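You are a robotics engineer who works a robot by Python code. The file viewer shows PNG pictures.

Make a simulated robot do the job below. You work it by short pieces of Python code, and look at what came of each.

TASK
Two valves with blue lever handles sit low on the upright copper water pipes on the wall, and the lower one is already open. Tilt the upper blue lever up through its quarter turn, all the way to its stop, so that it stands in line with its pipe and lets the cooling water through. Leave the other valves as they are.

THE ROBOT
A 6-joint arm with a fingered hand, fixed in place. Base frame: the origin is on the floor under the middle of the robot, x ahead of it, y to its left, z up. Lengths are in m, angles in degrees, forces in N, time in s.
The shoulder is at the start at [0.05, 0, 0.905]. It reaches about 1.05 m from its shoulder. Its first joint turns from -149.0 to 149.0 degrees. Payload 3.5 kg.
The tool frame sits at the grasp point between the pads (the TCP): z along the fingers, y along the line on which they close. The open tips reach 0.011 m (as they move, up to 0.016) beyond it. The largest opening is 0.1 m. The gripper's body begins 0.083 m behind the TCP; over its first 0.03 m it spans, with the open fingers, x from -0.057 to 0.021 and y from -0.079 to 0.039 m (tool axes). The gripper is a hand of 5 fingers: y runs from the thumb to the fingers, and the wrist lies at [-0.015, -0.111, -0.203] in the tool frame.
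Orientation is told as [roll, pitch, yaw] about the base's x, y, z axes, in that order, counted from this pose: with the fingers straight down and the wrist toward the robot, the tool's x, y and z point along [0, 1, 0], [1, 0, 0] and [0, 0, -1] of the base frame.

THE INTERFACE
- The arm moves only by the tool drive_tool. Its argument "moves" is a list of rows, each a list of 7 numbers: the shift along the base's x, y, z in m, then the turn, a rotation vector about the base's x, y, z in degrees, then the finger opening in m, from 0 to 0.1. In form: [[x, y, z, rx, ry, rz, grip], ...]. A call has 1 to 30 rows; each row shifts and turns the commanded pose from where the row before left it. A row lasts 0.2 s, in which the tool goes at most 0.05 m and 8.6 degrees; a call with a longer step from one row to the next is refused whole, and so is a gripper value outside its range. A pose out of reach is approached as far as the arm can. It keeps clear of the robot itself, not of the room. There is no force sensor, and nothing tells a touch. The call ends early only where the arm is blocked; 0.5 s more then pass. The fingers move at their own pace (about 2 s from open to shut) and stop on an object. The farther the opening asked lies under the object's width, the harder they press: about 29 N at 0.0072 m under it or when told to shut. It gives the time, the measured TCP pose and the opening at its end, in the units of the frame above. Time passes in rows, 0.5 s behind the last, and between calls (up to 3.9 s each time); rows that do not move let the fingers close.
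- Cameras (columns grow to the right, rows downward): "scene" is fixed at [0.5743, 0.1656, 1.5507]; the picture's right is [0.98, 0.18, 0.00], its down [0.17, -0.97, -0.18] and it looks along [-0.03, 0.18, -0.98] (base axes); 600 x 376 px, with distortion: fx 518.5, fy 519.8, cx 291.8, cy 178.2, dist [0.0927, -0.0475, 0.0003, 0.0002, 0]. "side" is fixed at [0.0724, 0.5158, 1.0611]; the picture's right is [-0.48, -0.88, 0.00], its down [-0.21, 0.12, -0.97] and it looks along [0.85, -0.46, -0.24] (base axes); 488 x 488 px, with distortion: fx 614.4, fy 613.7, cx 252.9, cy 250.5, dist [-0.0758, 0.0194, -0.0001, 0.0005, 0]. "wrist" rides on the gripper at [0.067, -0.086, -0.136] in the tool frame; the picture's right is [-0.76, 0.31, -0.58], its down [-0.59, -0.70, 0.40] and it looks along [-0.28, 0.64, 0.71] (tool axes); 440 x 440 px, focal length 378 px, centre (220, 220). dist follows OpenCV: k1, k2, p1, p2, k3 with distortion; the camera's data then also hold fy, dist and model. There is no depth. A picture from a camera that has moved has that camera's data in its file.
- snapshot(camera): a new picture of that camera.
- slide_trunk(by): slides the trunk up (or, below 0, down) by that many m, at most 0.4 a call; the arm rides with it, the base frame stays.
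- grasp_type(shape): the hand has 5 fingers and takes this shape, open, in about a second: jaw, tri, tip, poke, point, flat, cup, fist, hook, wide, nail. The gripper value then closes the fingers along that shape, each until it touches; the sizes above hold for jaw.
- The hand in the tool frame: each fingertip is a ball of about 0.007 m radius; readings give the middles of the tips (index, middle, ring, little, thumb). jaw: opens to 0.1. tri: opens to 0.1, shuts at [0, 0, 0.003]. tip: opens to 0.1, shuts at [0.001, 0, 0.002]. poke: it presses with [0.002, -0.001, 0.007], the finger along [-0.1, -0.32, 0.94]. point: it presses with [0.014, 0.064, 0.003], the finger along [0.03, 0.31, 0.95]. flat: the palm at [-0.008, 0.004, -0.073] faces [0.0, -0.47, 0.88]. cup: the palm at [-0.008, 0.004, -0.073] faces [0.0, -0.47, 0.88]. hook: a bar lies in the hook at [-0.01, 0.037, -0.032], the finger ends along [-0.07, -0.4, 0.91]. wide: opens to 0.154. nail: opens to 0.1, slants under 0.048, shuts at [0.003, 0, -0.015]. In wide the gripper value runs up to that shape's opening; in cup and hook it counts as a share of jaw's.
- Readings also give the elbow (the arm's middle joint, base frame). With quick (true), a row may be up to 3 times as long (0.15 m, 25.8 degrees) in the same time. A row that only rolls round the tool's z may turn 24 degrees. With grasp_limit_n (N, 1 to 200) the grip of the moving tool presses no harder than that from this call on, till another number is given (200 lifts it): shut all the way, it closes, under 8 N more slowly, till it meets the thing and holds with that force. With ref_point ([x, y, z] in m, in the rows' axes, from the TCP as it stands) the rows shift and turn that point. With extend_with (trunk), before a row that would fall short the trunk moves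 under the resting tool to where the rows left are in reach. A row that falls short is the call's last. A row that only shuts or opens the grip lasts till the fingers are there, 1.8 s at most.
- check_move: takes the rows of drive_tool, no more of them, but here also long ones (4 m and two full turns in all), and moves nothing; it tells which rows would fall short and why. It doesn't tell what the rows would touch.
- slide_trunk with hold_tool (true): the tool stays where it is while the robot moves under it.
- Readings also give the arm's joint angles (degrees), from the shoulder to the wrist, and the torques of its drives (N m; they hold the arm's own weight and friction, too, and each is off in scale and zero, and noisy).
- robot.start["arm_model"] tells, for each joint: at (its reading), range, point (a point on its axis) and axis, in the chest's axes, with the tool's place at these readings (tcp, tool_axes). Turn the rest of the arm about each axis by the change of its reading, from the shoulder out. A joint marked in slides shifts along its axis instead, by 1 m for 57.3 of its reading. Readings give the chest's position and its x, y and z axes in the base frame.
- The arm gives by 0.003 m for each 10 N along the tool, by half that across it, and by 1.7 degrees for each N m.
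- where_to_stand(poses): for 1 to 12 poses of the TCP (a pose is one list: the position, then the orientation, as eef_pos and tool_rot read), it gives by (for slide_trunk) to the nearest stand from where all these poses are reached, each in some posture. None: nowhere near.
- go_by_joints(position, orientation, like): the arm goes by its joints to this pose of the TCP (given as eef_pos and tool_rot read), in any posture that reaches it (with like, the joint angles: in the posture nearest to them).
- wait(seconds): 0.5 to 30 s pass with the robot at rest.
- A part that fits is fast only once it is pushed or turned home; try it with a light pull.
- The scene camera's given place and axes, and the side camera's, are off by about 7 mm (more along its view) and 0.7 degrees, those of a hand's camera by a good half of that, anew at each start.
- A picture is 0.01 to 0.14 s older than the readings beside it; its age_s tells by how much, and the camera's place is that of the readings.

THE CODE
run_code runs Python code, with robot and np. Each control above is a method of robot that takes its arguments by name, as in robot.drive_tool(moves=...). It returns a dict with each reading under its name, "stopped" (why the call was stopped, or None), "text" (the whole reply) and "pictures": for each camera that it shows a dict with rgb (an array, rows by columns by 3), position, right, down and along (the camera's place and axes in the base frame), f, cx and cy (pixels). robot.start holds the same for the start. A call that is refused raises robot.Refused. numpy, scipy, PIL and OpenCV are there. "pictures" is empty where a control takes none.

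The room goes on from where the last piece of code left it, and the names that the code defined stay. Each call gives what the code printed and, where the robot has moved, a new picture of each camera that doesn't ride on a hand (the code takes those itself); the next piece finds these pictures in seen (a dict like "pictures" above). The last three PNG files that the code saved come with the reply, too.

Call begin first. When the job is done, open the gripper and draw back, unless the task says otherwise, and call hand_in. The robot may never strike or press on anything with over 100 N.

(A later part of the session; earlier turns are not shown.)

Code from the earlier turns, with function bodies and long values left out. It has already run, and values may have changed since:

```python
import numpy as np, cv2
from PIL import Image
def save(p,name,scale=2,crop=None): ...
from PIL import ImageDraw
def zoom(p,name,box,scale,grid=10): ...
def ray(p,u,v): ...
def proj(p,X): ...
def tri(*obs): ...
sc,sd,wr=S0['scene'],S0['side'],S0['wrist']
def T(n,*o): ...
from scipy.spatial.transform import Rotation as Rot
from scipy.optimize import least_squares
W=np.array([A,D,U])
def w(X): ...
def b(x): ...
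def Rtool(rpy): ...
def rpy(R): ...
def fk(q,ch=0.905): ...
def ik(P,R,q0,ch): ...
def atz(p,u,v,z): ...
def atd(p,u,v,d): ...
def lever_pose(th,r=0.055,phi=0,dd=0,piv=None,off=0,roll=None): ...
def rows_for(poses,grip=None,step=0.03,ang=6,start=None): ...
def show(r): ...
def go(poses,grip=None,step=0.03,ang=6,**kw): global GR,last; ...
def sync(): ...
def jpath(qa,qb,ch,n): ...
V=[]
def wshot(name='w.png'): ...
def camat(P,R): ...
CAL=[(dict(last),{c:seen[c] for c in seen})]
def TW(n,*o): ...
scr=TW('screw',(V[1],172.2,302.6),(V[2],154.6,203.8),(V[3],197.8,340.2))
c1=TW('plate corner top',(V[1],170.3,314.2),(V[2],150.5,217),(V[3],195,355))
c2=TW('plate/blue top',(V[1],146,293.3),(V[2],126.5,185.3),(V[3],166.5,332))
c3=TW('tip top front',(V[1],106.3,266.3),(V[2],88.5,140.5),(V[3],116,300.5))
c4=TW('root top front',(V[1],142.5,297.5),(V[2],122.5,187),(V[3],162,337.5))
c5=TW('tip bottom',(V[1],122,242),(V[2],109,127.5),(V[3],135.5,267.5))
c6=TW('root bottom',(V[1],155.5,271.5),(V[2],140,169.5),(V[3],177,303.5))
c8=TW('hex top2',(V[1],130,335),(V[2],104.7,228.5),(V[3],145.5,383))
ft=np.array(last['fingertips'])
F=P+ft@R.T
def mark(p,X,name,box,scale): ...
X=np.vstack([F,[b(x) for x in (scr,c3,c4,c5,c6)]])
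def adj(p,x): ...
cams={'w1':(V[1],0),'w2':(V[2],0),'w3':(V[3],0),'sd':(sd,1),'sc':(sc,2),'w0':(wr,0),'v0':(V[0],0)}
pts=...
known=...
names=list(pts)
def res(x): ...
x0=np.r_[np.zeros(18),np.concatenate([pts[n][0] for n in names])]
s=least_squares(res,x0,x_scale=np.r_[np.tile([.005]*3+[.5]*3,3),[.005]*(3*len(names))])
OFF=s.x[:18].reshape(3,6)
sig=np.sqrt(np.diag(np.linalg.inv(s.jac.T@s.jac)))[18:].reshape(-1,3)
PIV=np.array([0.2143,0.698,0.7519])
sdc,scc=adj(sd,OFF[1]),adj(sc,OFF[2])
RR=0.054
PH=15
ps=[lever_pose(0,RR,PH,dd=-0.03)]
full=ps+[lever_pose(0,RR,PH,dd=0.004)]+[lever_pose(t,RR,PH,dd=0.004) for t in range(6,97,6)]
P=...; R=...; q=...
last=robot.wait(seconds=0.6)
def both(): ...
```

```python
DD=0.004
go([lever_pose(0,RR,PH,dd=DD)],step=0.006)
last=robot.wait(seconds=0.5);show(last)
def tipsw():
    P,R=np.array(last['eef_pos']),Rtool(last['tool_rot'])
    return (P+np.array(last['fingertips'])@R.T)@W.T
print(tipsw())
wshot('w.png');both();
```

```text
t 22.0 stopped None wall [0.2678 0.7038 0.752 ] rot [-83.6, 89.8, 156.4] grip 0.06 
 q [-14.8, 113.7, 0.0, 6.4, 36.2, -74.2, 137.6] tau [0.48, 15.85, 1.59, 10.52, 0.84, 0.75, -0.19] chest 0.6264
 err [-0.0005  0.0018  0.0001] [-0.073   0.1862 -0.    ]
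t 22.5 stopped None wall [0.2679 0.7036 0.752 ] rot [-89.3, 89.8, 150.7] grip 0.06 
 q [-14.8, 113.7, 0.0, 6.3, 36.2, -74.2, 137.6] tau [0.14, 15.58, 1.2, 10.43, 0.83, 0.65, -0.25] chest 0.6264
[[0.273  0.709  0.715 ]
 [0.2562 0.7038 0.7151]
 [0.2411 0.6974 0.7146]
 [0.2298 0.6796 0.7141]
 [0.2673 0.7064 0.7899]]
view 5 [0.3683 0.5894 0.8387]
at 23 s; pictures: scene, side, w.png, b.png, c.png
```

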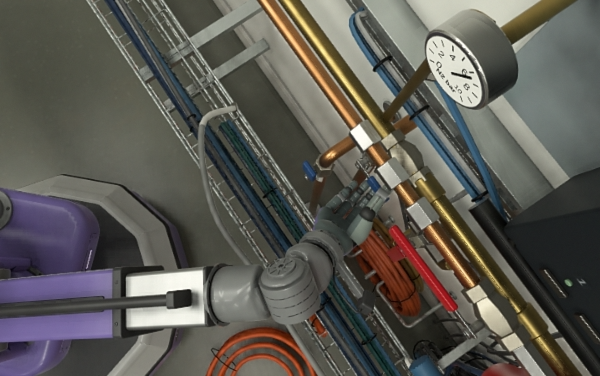

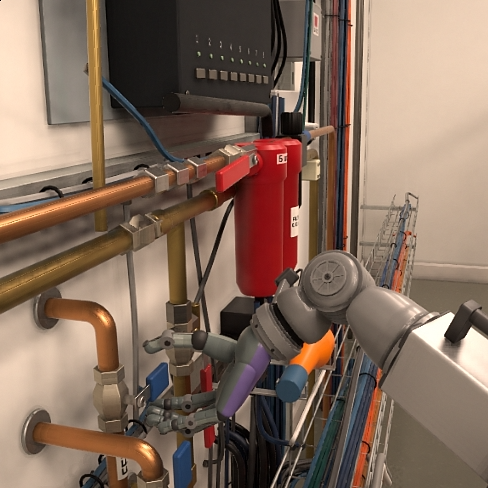

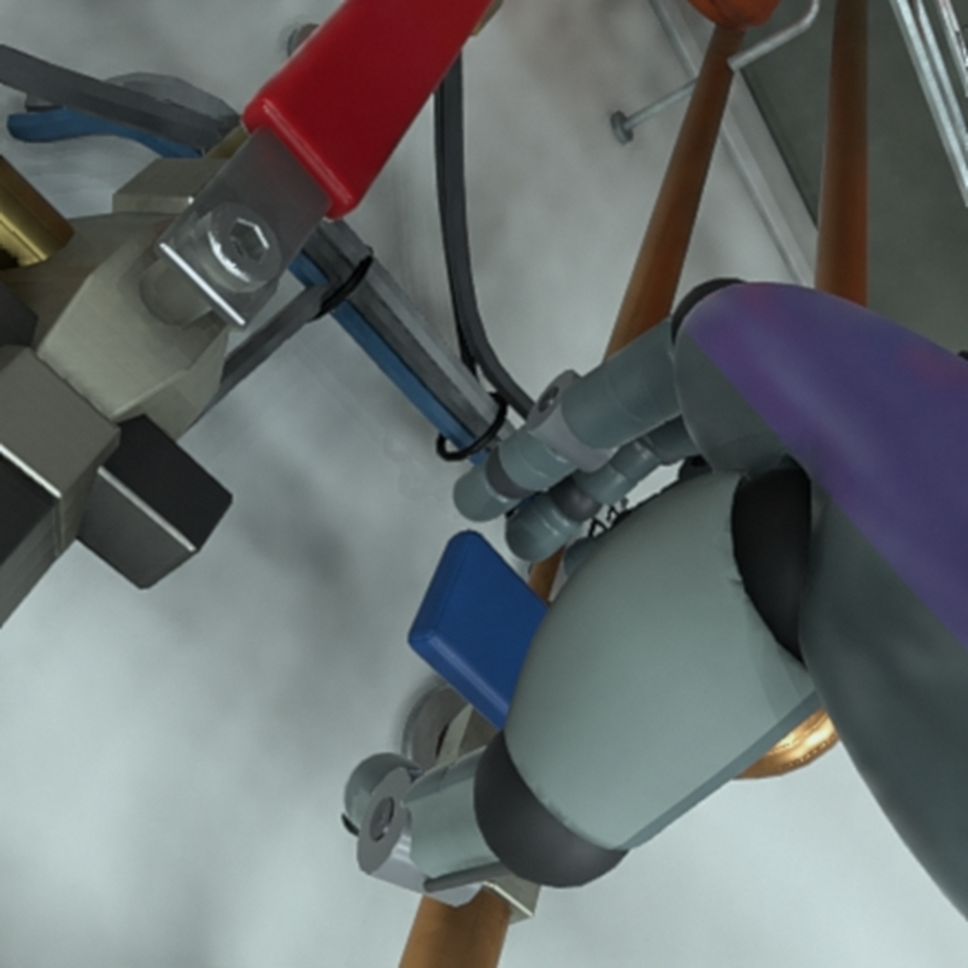

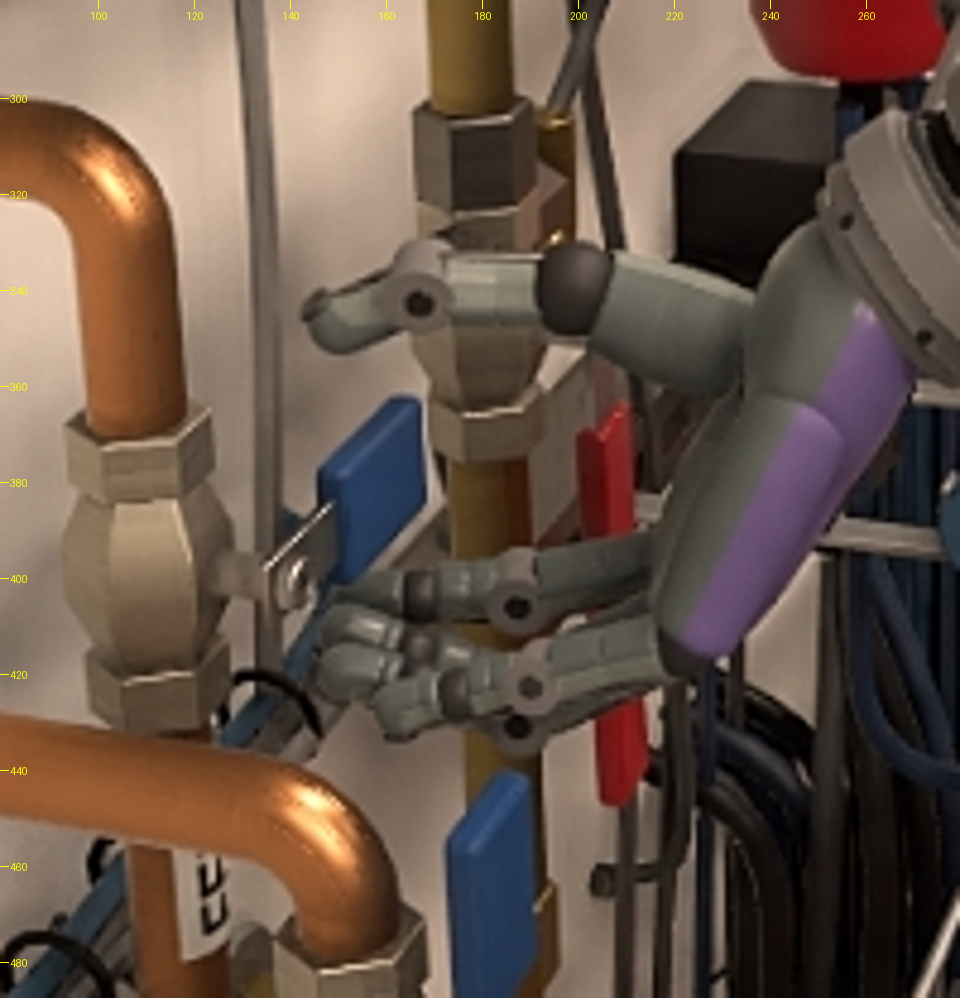

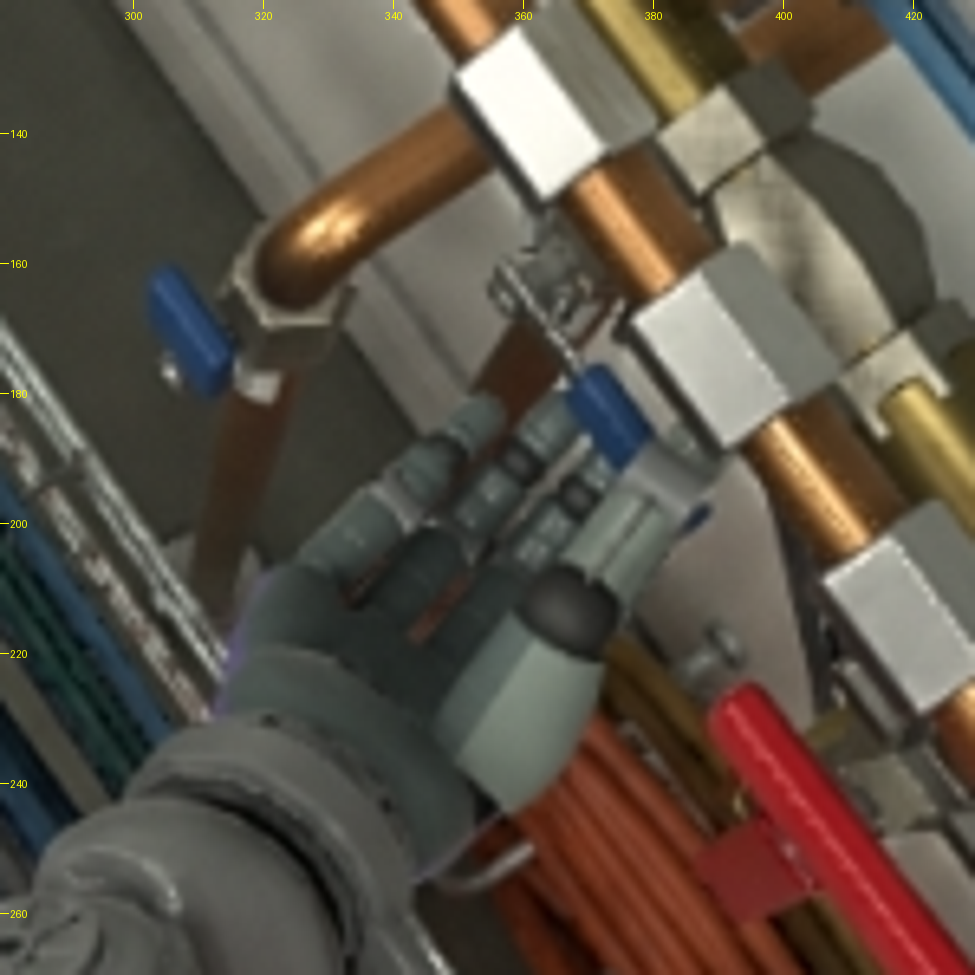

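```python
DD=0.0025
go([lever_pose(0,RR,PH,dd=DD)],grip=0.04)
go([lever_pose(0,RR,PH,dd=DD)]*4,grip=0.026)
last=robot.wait(seconds=0.5);show(last)
print(tipsw())
wshot('w.png');both();
```

```text
t 23.2 stopped None wall [0.2706 0.7029 0.7516] rot [-91.3, 89.8, 148.5] grip 0.0502 
 q [-14.7, 113.7, 0.0, 6.3, 36.2, -74.2, 137.6] tau [0.45, 15.54, 1.12, 9.99, 0.92, 0.68, -0.13] chest 0.6264
 err [ 0.0023  0.0024 -0.0003] [-0.047   0.1944 -0.2   ]
t 25.9 stopped None wall [0.2708 0.7029 0.7518] rot [-85.1, 89.9, 154.8] grip 0.0257 
 q [-14.7, 113.8, 0.0, 6.3, 36.2, -74.2, 137.6] tau [0.09, 18.66, 1.42, 11.09, 1.35, 1.02, -0.23] chest 0.6264
 err [ 0.0025  0.0024 -0.0001] [-0.034   0.0941 -0.1   ]
t 26.4 stopped None wall [0.2709 0.7028 0.7519] rot [-91.6, 89.9, 148.4] grip 0.0258 
 q [-14.7, 113.8, 0.0, 6.3, 36.2, -74.2, 137.6] tau [-0.12, 17.9, 0.82, 11.48, 1.25, 1.08, -0.21] chest 0.6264
[[0.2754 0.7082 0.7316]
 [0.2592 0.705  0.7298]
 [0.245  0.6958 0.7302]
 [0.2335 0.6809 0.736 ]
 [0.2708 0.7042 0.7737]]
view 6 [0.3681 0.5877 0.8379]
at 26 s; pictures: scene, side, w.png, b.png, c.png
```

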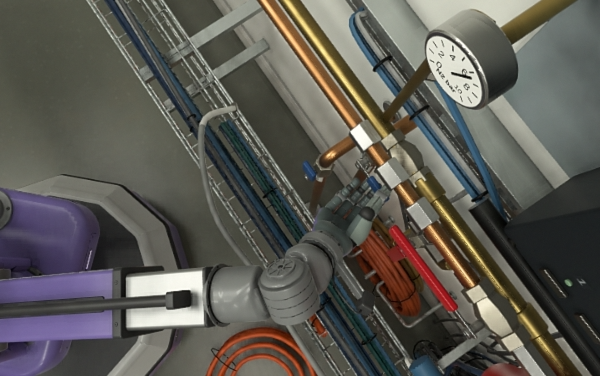

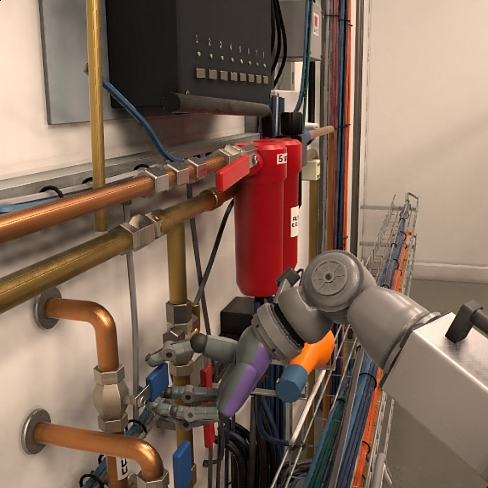

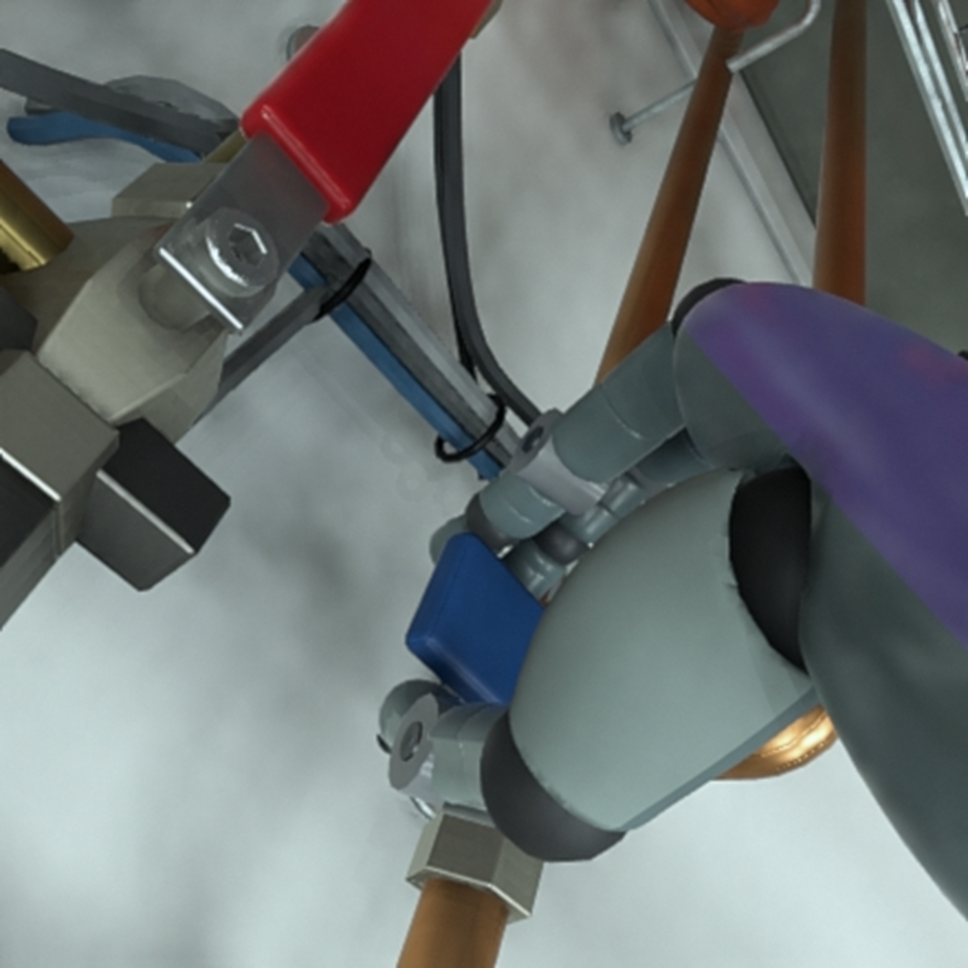

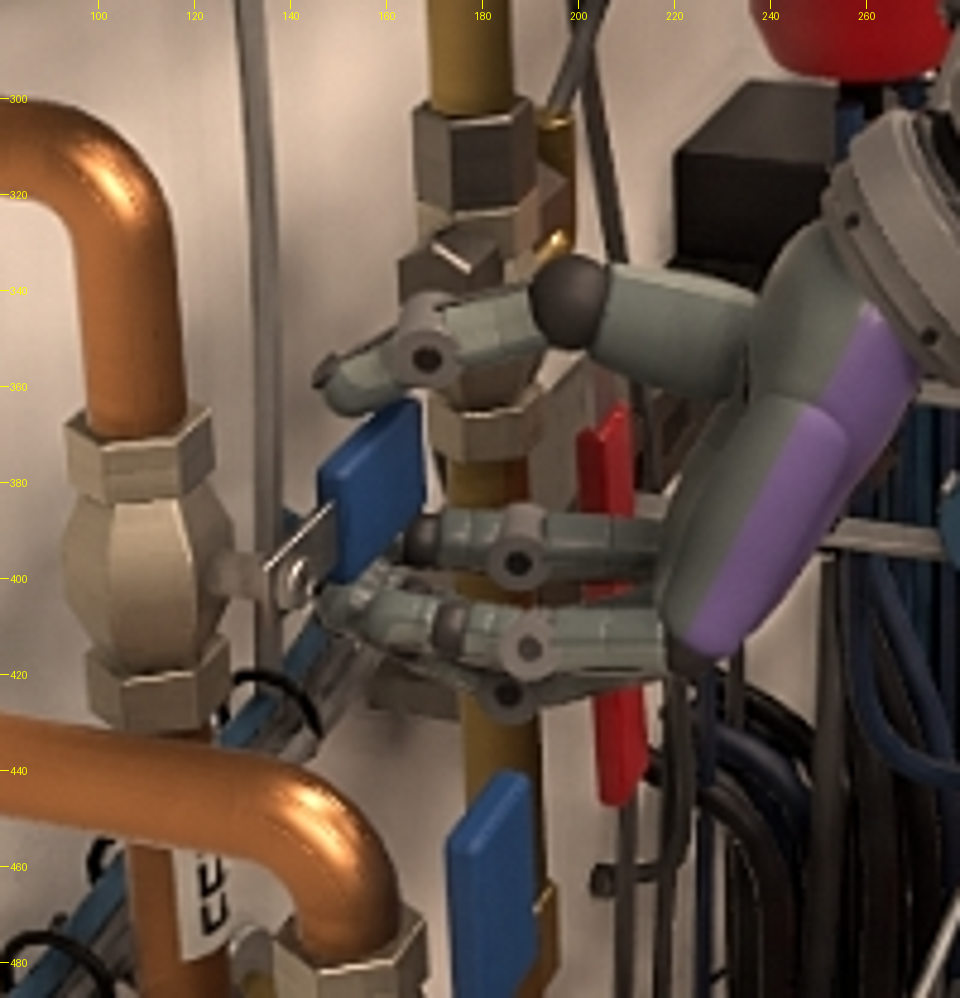

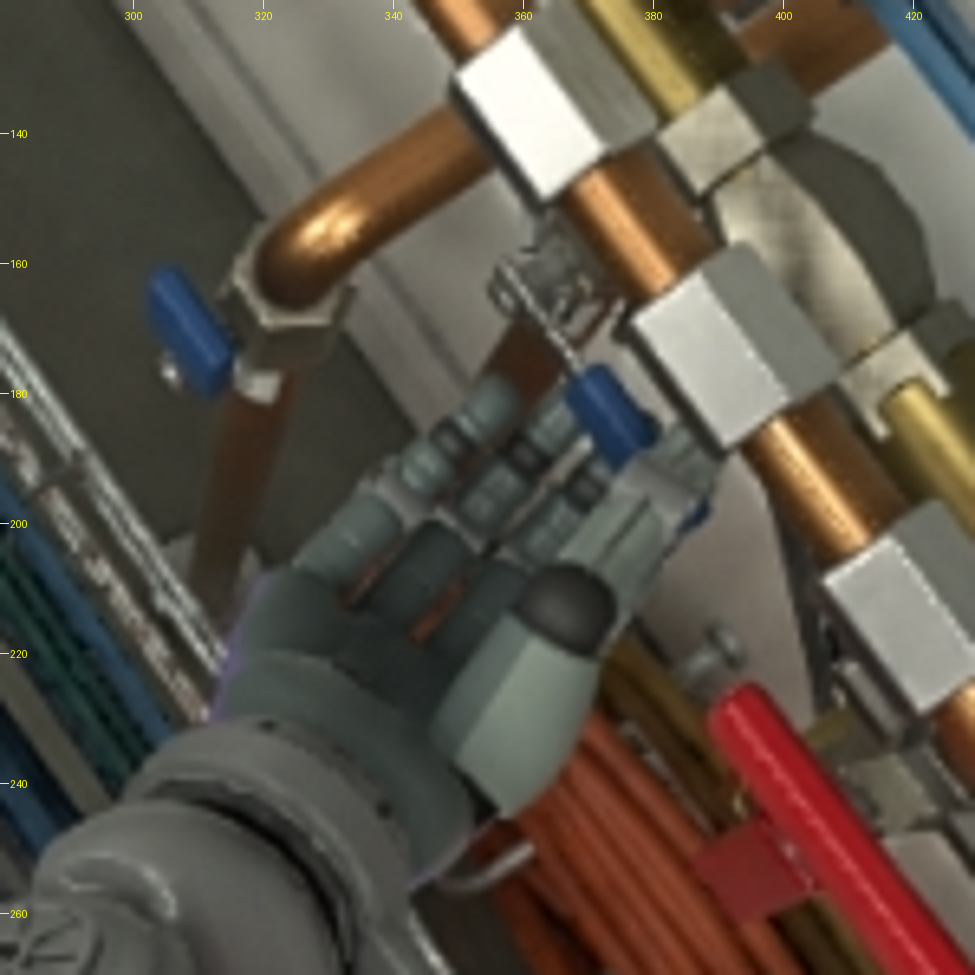

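```python
def arc(t0,t1,dt=3):
    n=int(np.ceil(abs(t1-t0)/dt));return [lever_pose(t,RR,PH,dd=DD) for t in np.linspace(t0,t1,n+1)[1:]]
def polar():
    X=tipsw()-PIV;print('tips r,d,ang',np.c_[np.hypot(X[:,0],X[:,2]),X[:,1],np.degrees(np.arctan2(X[:,2],X[:,0]))].round(4).tolist());print(last['fingertips'])
polar()
go(arc(0,9));polar()
go(arc(9,21));polar()
wshot('w.png');both();
```

```text
tips r,d,ang [[0.0644, 0.0102, -18.3872], [0.05, 0.007, -26.2004], [0.0375, -0.0022, -35.2232], [0.0249, -0.0171, -39.7274], [0.0605, 0.0062, 21.1118]]
[[0.0058, 0.0203, 0.0041], [-0.0107, 0.0221, 0.0052], [-0.0268, 0.0217, 0.0], [-0.0418, 0.016, -0.0115], [0.0002, -0.0218, 0.0014]]
t 27.5 stopped None wall [0.2685 0.7027 0.7598] rot [74.7, 81.2, -45.3] grip 0.0302 
 q [-16.4, 115.4, 0.0, 6.1, 29.5, -72.8, 134.4] tau [0.56, 22.19, 1.21, 13.11, 1.51, 2.23, -0.14] chest 0.6263
 err [ 0.0009  0.0022 -0.0005] [-0.0459  0.2001 -0.0036]
tips r,d,ang [[0.0654, 0.0089, -12.6249], [0.0495, 0.0066, -21.3513], [0.0353, -0.0025, -32.4447], [0.0285, -0.0171, -44.4246], [0.0582, 0.0075, 31.1492]]
[[0.007, 0.0234, 0.0025], [-0.011, 0.0244, 0.005], [-0.0291, 0.0228, 0.0004], [-0.042, 0.0224, -0.0112], [-0.0002, -0.0226, 0.003]]
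t 28.8 stopped None wall [0.2665 0.7025 0.7695] rot [75.5, 69.0, -44.7] grip 0.026 
 q [-19.0, 116.9, 0.0, 5.7, 19.8, -69.8, 130.4] tau [-2.92, 23.07, 1.42, 10.78, 1.84, 1.79, -0.28] chest 0.626
 err [ 0.0018  0.002  -0.0018] [ 0.1792  0.0005 -0.1668]
tips r,d,ang [[0.0642, 0.0099, 1.5636], [0.0487, 0.0052, -6.5004], [0.0362, -0.002, -16.7636], [0.0302, -0.017, -34.021], [0.0578, 0.0073, 41.5959]]
[[0.0067, 0.0191, 0.0038], [-0.0113, 0.0202, 0.0037], [-0.0272, 0.0199, 0.0004], [-0.042, 0.0224, -0.0112], [-0.0002, -0.0226, 0.003]]
view 7 [0.328 0.587 0.886]
at 29 s; pictures: scene, side, w.png, b.png, c.png
```

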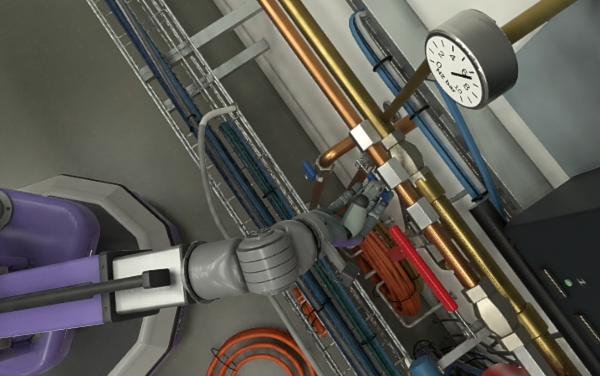

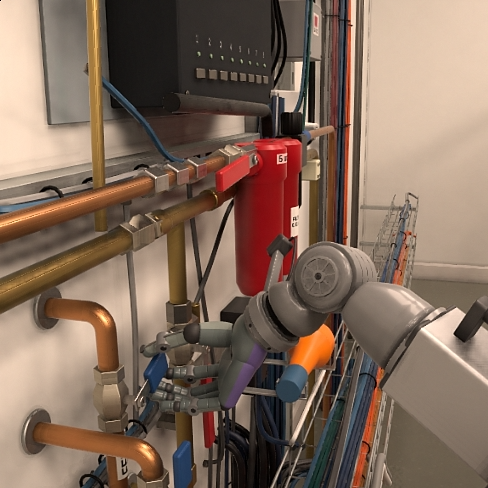

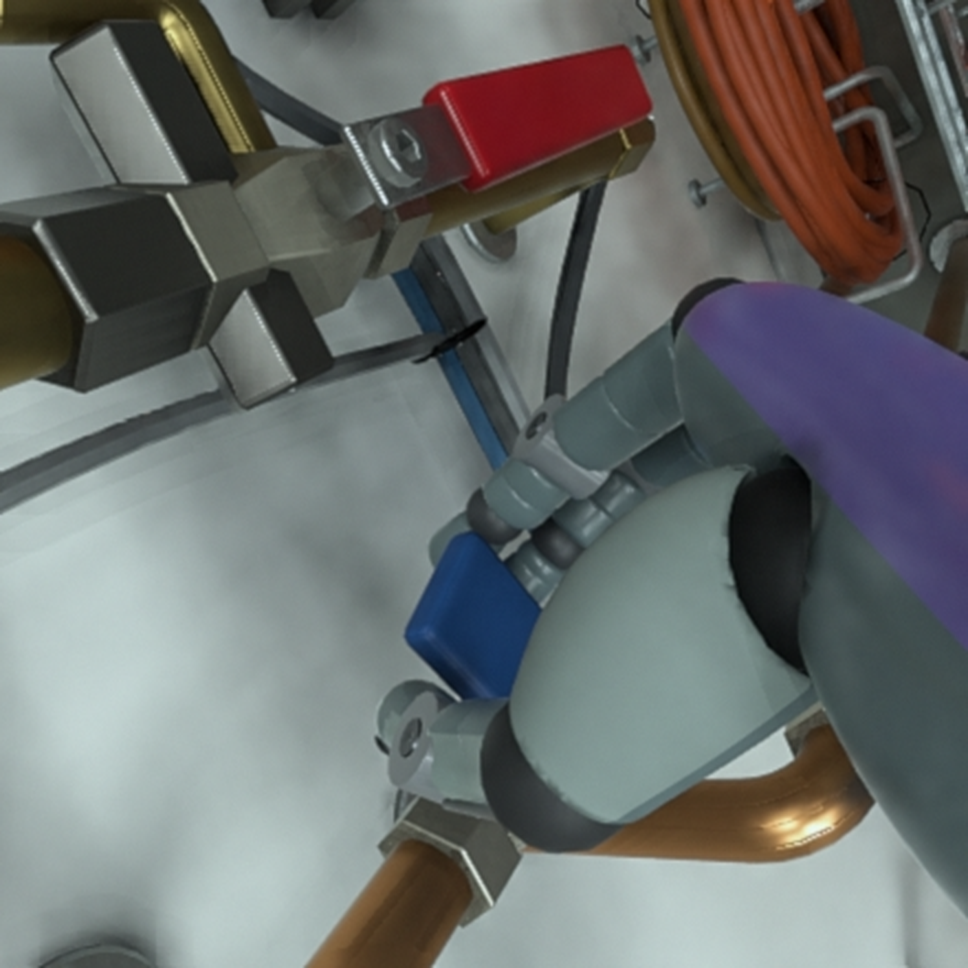

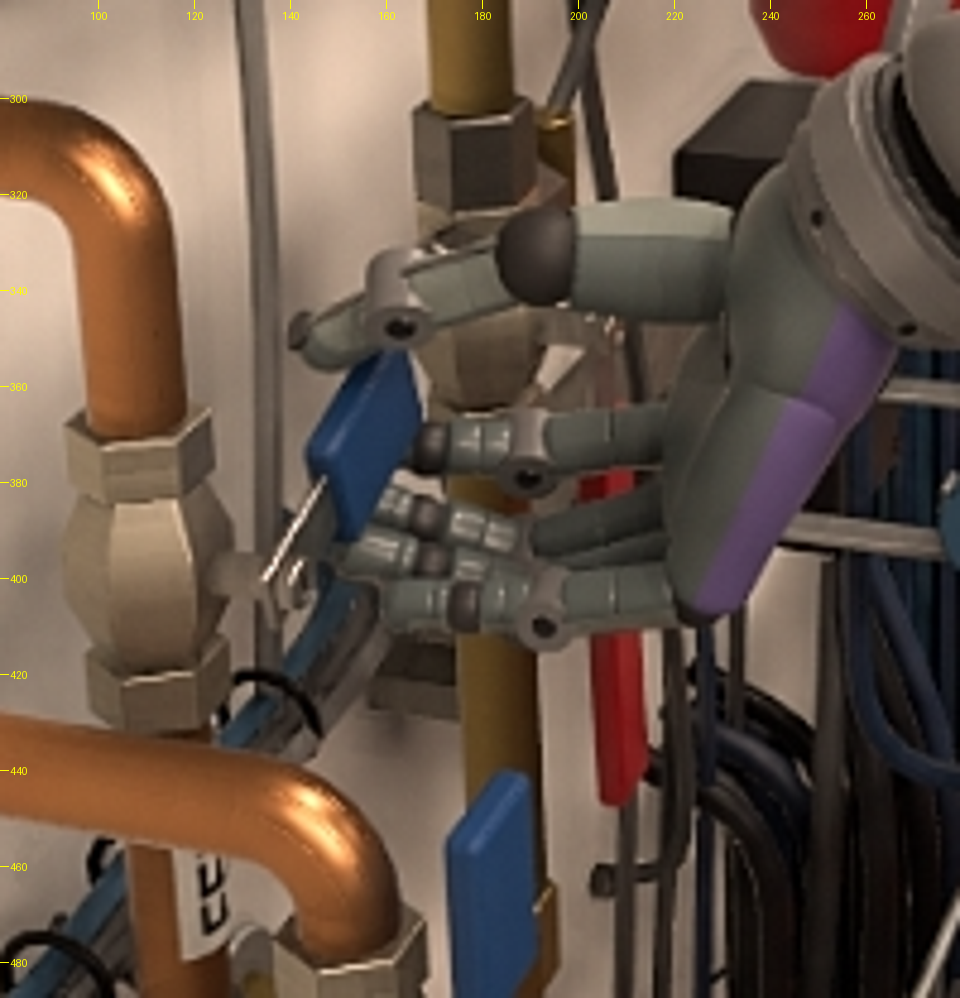

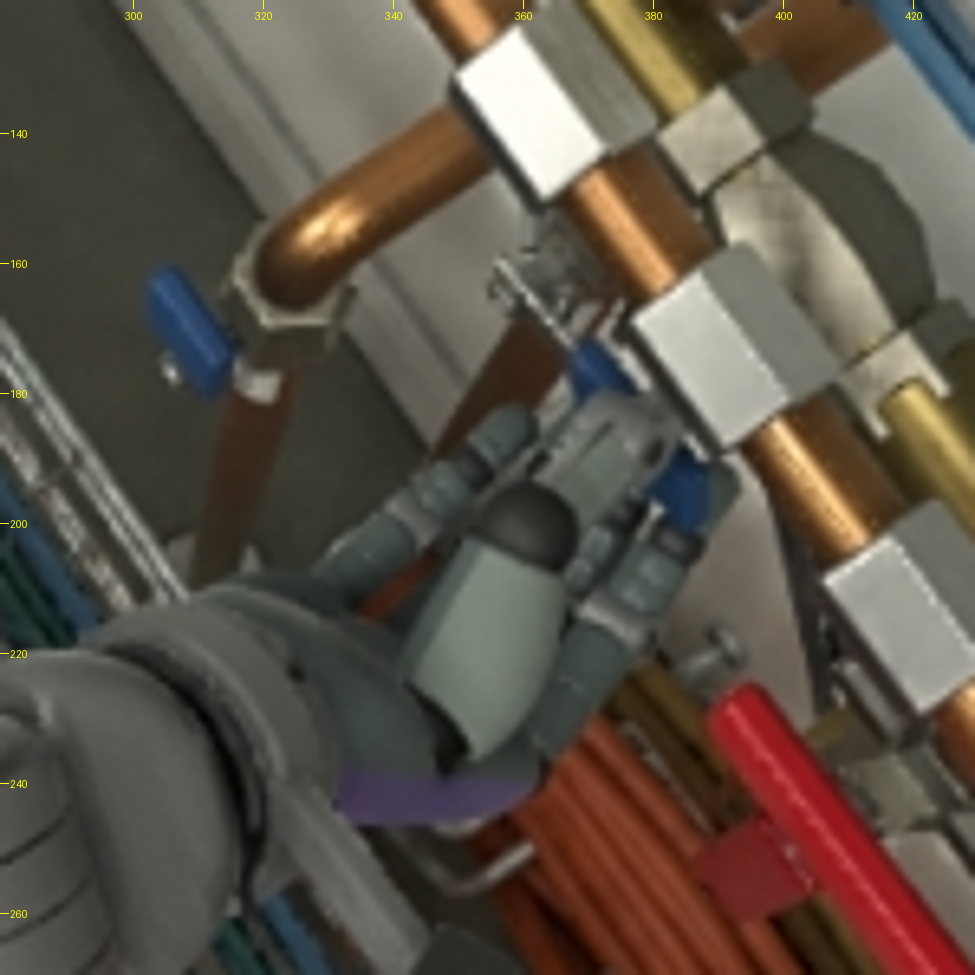

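```python
go(arc(21,42));polar()
go(arc(42,60));polar()
wshot('w.png');both();
```

```text
t 30.7 stopped None wall [0.2553 0.7018 0.7874] rot [75.5, 48.0, -44.8] grip 0.0255 
 q [-24.4, 118.6, 0.0, 4.9, 2.4, -64.1, 124.8] tau [-4.52, 20.4, 1.54, 13.13, 1.51, 2.24, -0.18] chest 0.626
 err [ 0.0009  0.0013 -0.0006] [ 0.3346  0.0006 -0.1716]
tips r,d,ang [[0.0625, 0.0099, 22.3988], [0.0474, 0.0046, 15.3437], [0.0359, -0.0035, 4.5684], [0.0287, -0.0176, -13.0428], [0.0575, 0.0066, 63.9962]]
[[0.006, 0.0199, 0.0047], [-0.0113, 0.0202, 0.0037], [-0.0268, 0.0207, -0.0006], [-0.042, 0.0224, -0.0112], [-0.0002, -0.0226, 0.003]]
t 32.5 stopped None wall [0.2451 0.701  0.7987] rot [74.9, 29.9, -44.9] grip 0.0254 
 q [-29.2, 118.5, 0.0, 4.0, -12.9, -58.4, 120.4] tau [-5.57, 18.38, 1.39, 10.86, 1.13, 1.97, -0.24] chest 0.626
 err [0.0038 0.0005 0.    ] [-0.0866 -0.1001  0.1499]
tips r,d,ang [[0.0648, 0.0092, 39.0738], [0.0499, 0.0037, 31.9599], [0.0384, -0.0036, 21.8629], [0.0316, -0.0187, 5.4629], [0.0582, 0.0058, 79.4078]]
[[0.006, 0.0199, 0.0047], [-0.0113, 0.0202, 0.0037], [-0.0266, 0.0204, 0.0003], [-0.042, 0.0224, -0.0112], [-0.0002, -0.0226, 0.003]]
view 8 [0.2186 0.587  0.9276]
at 32 s; pictures: scene, side, w.png, b.png, c.png
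```

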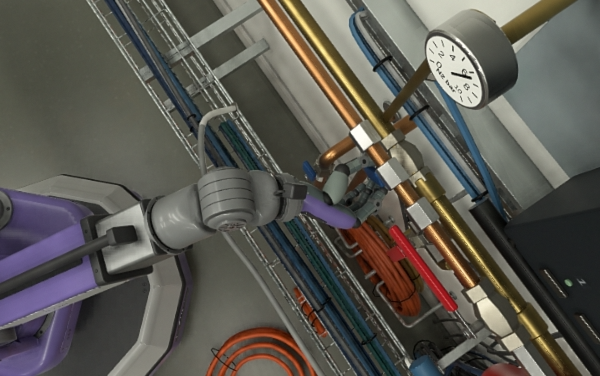

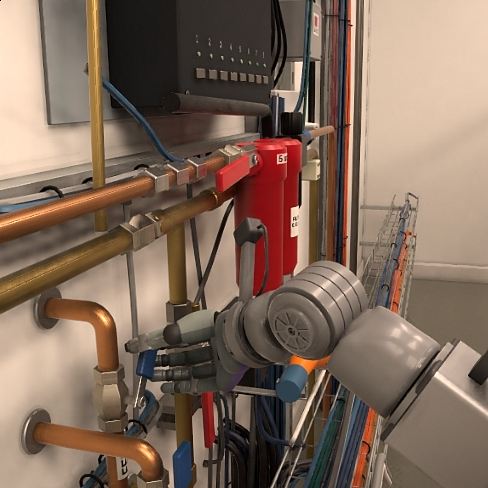

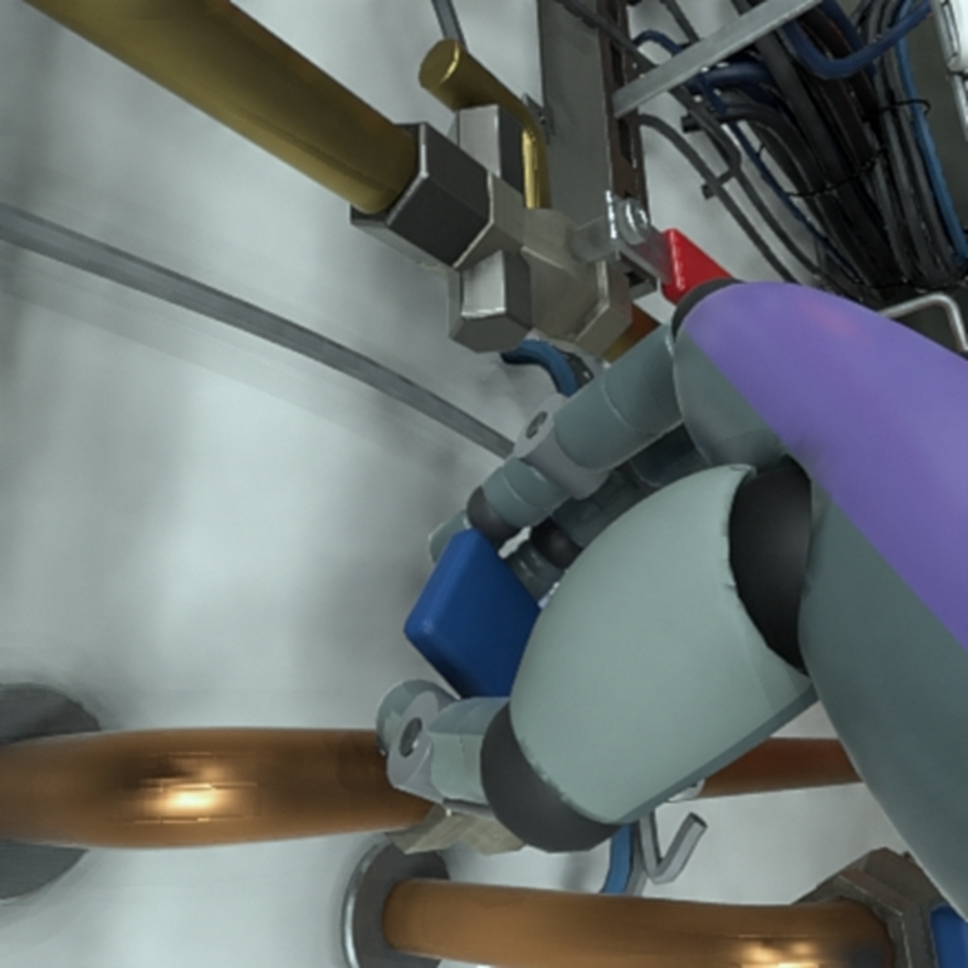

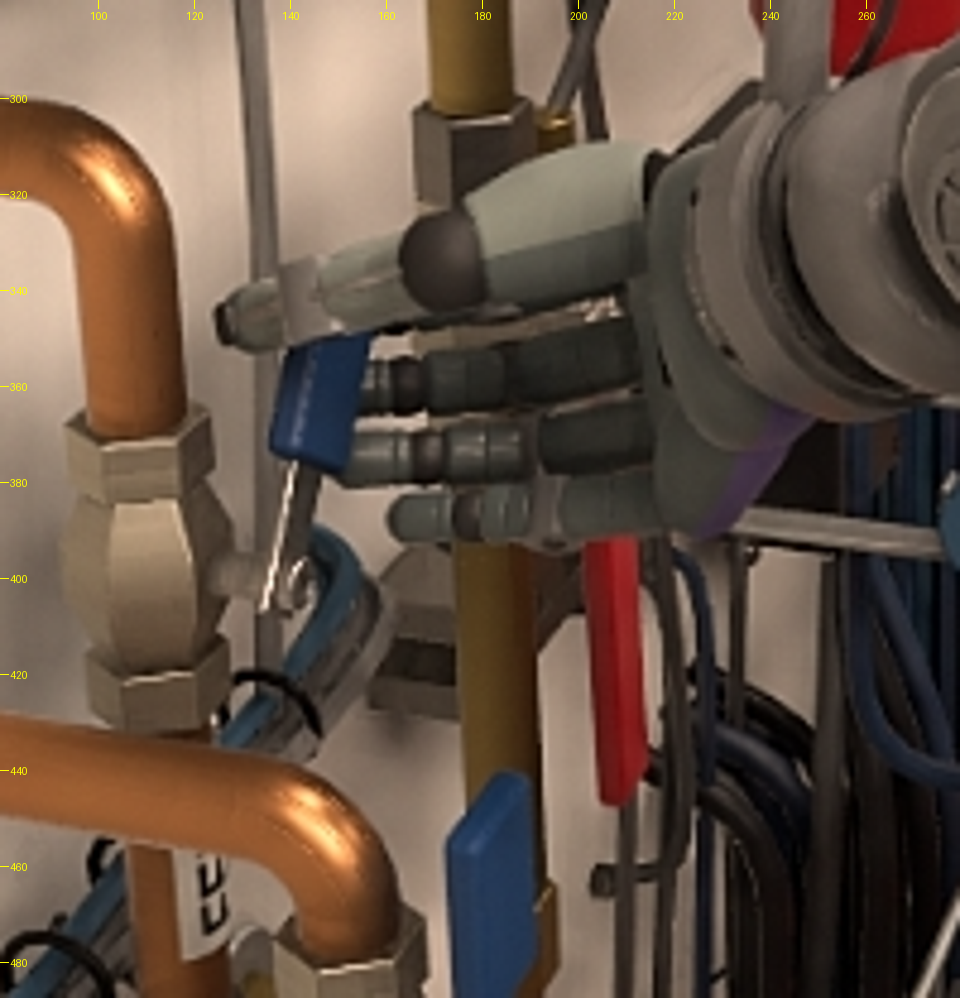

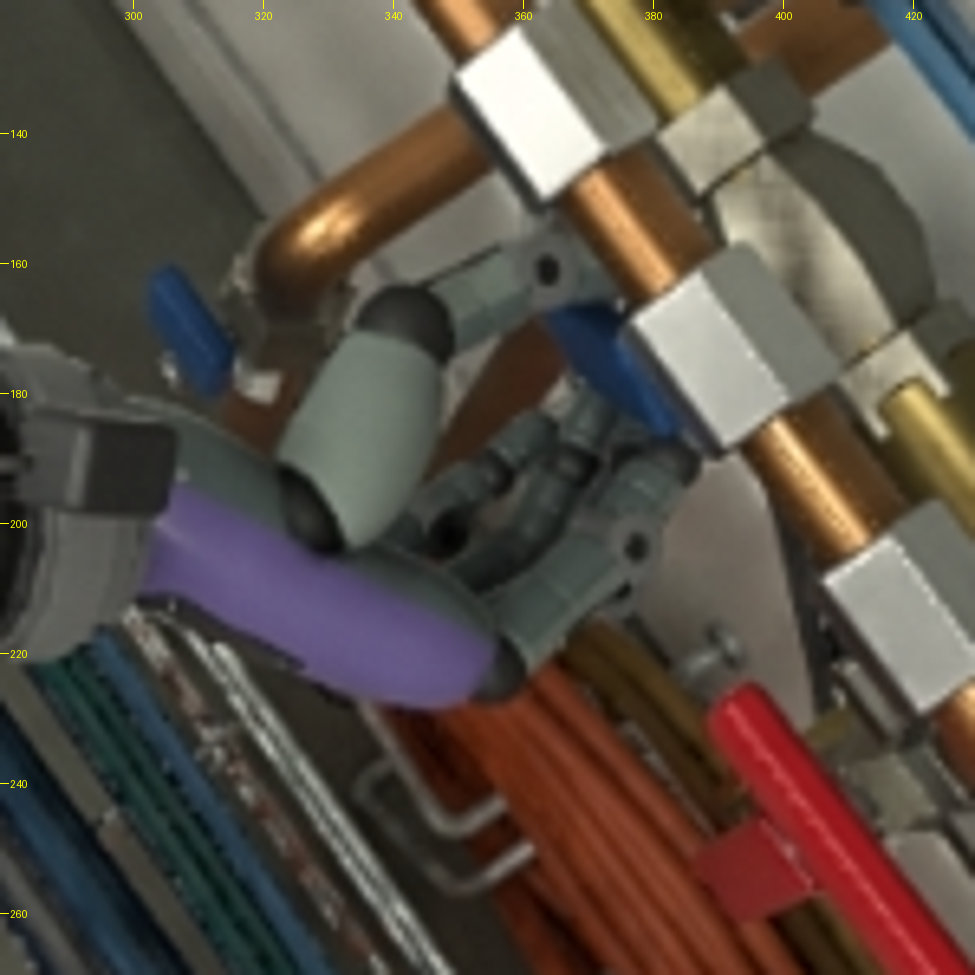

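```python
go(arc(60,81));polar()
go(arc(81,90,2.25));polar()
wshot('w.png');both();
```

```text
t 34.4 stopped None wall [0.2257 0.7022 0.8063] rot [74.9, 9.2, -45.0] grip 0.0243 
 q [-34.6, 116.6, 0.0, 2.8, -32.3, -50.5, 118.4] tau [-6.39, 15.9, 1.25, 9.54, 0.78, 2.03, -0.18] chest 0.626
 err [0.003  0.0017 0.0011] [-0.0987  0.2     0.0158]
tips r,d,ang [[0.0642, 0.0103, 60.303], [0.0493, 0.0035, 53.4387], [0.0367, -0.0021, 40.8253], [0.0307, -0.0176, 26.4294], [0.0581, 0.007, 100.968]]
[[0.006, 0.0199, 0.0047], [-0.0115, 0.0201, 0.0024], [-0.0281, 0.021, 0.0011], [-0.042, 0.0224, -0.0112], [-0.0002, -0.0226, 0.003]]
t 35.7 stopped None wall [0.2169 0.7009 0.8073] rot [75.1, 0.0, -45.1] grip 0.0268 
 q [-36.4, 115.0, 0.0, 2.3, -41.6, -46.6, 118.8] tau [-6.15, 15.03, 1.42, 7.25, 0.48, 1.94, -0.21] chest 0.626
 err [0.0026 0.0004 0.0014] [ 0.1    -0.0001 -0.1   ]
tips r,d,ang [[0.0641, 0.0089, 69.3981], [0.0484, 0.0033, 62.6366], [0.0366, -0.0033, 49.8002], [0.0306, -0.0188, 35.2836], [0.058, 0.0058, 110.1317]]
[[0.006, 0.0199, 0.0047], [-0.0119, 0.0196, 0.0036], [-0.0281, 0.021, 0.0011], [-0.042, 0.0224, -0.0112], [-0.0002, -0.0226, 0.003]]
view 9 [0.1302 0.5876 0.9061]
at 36 s; pictures: scene, side, w.png, b.png, c.png
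```

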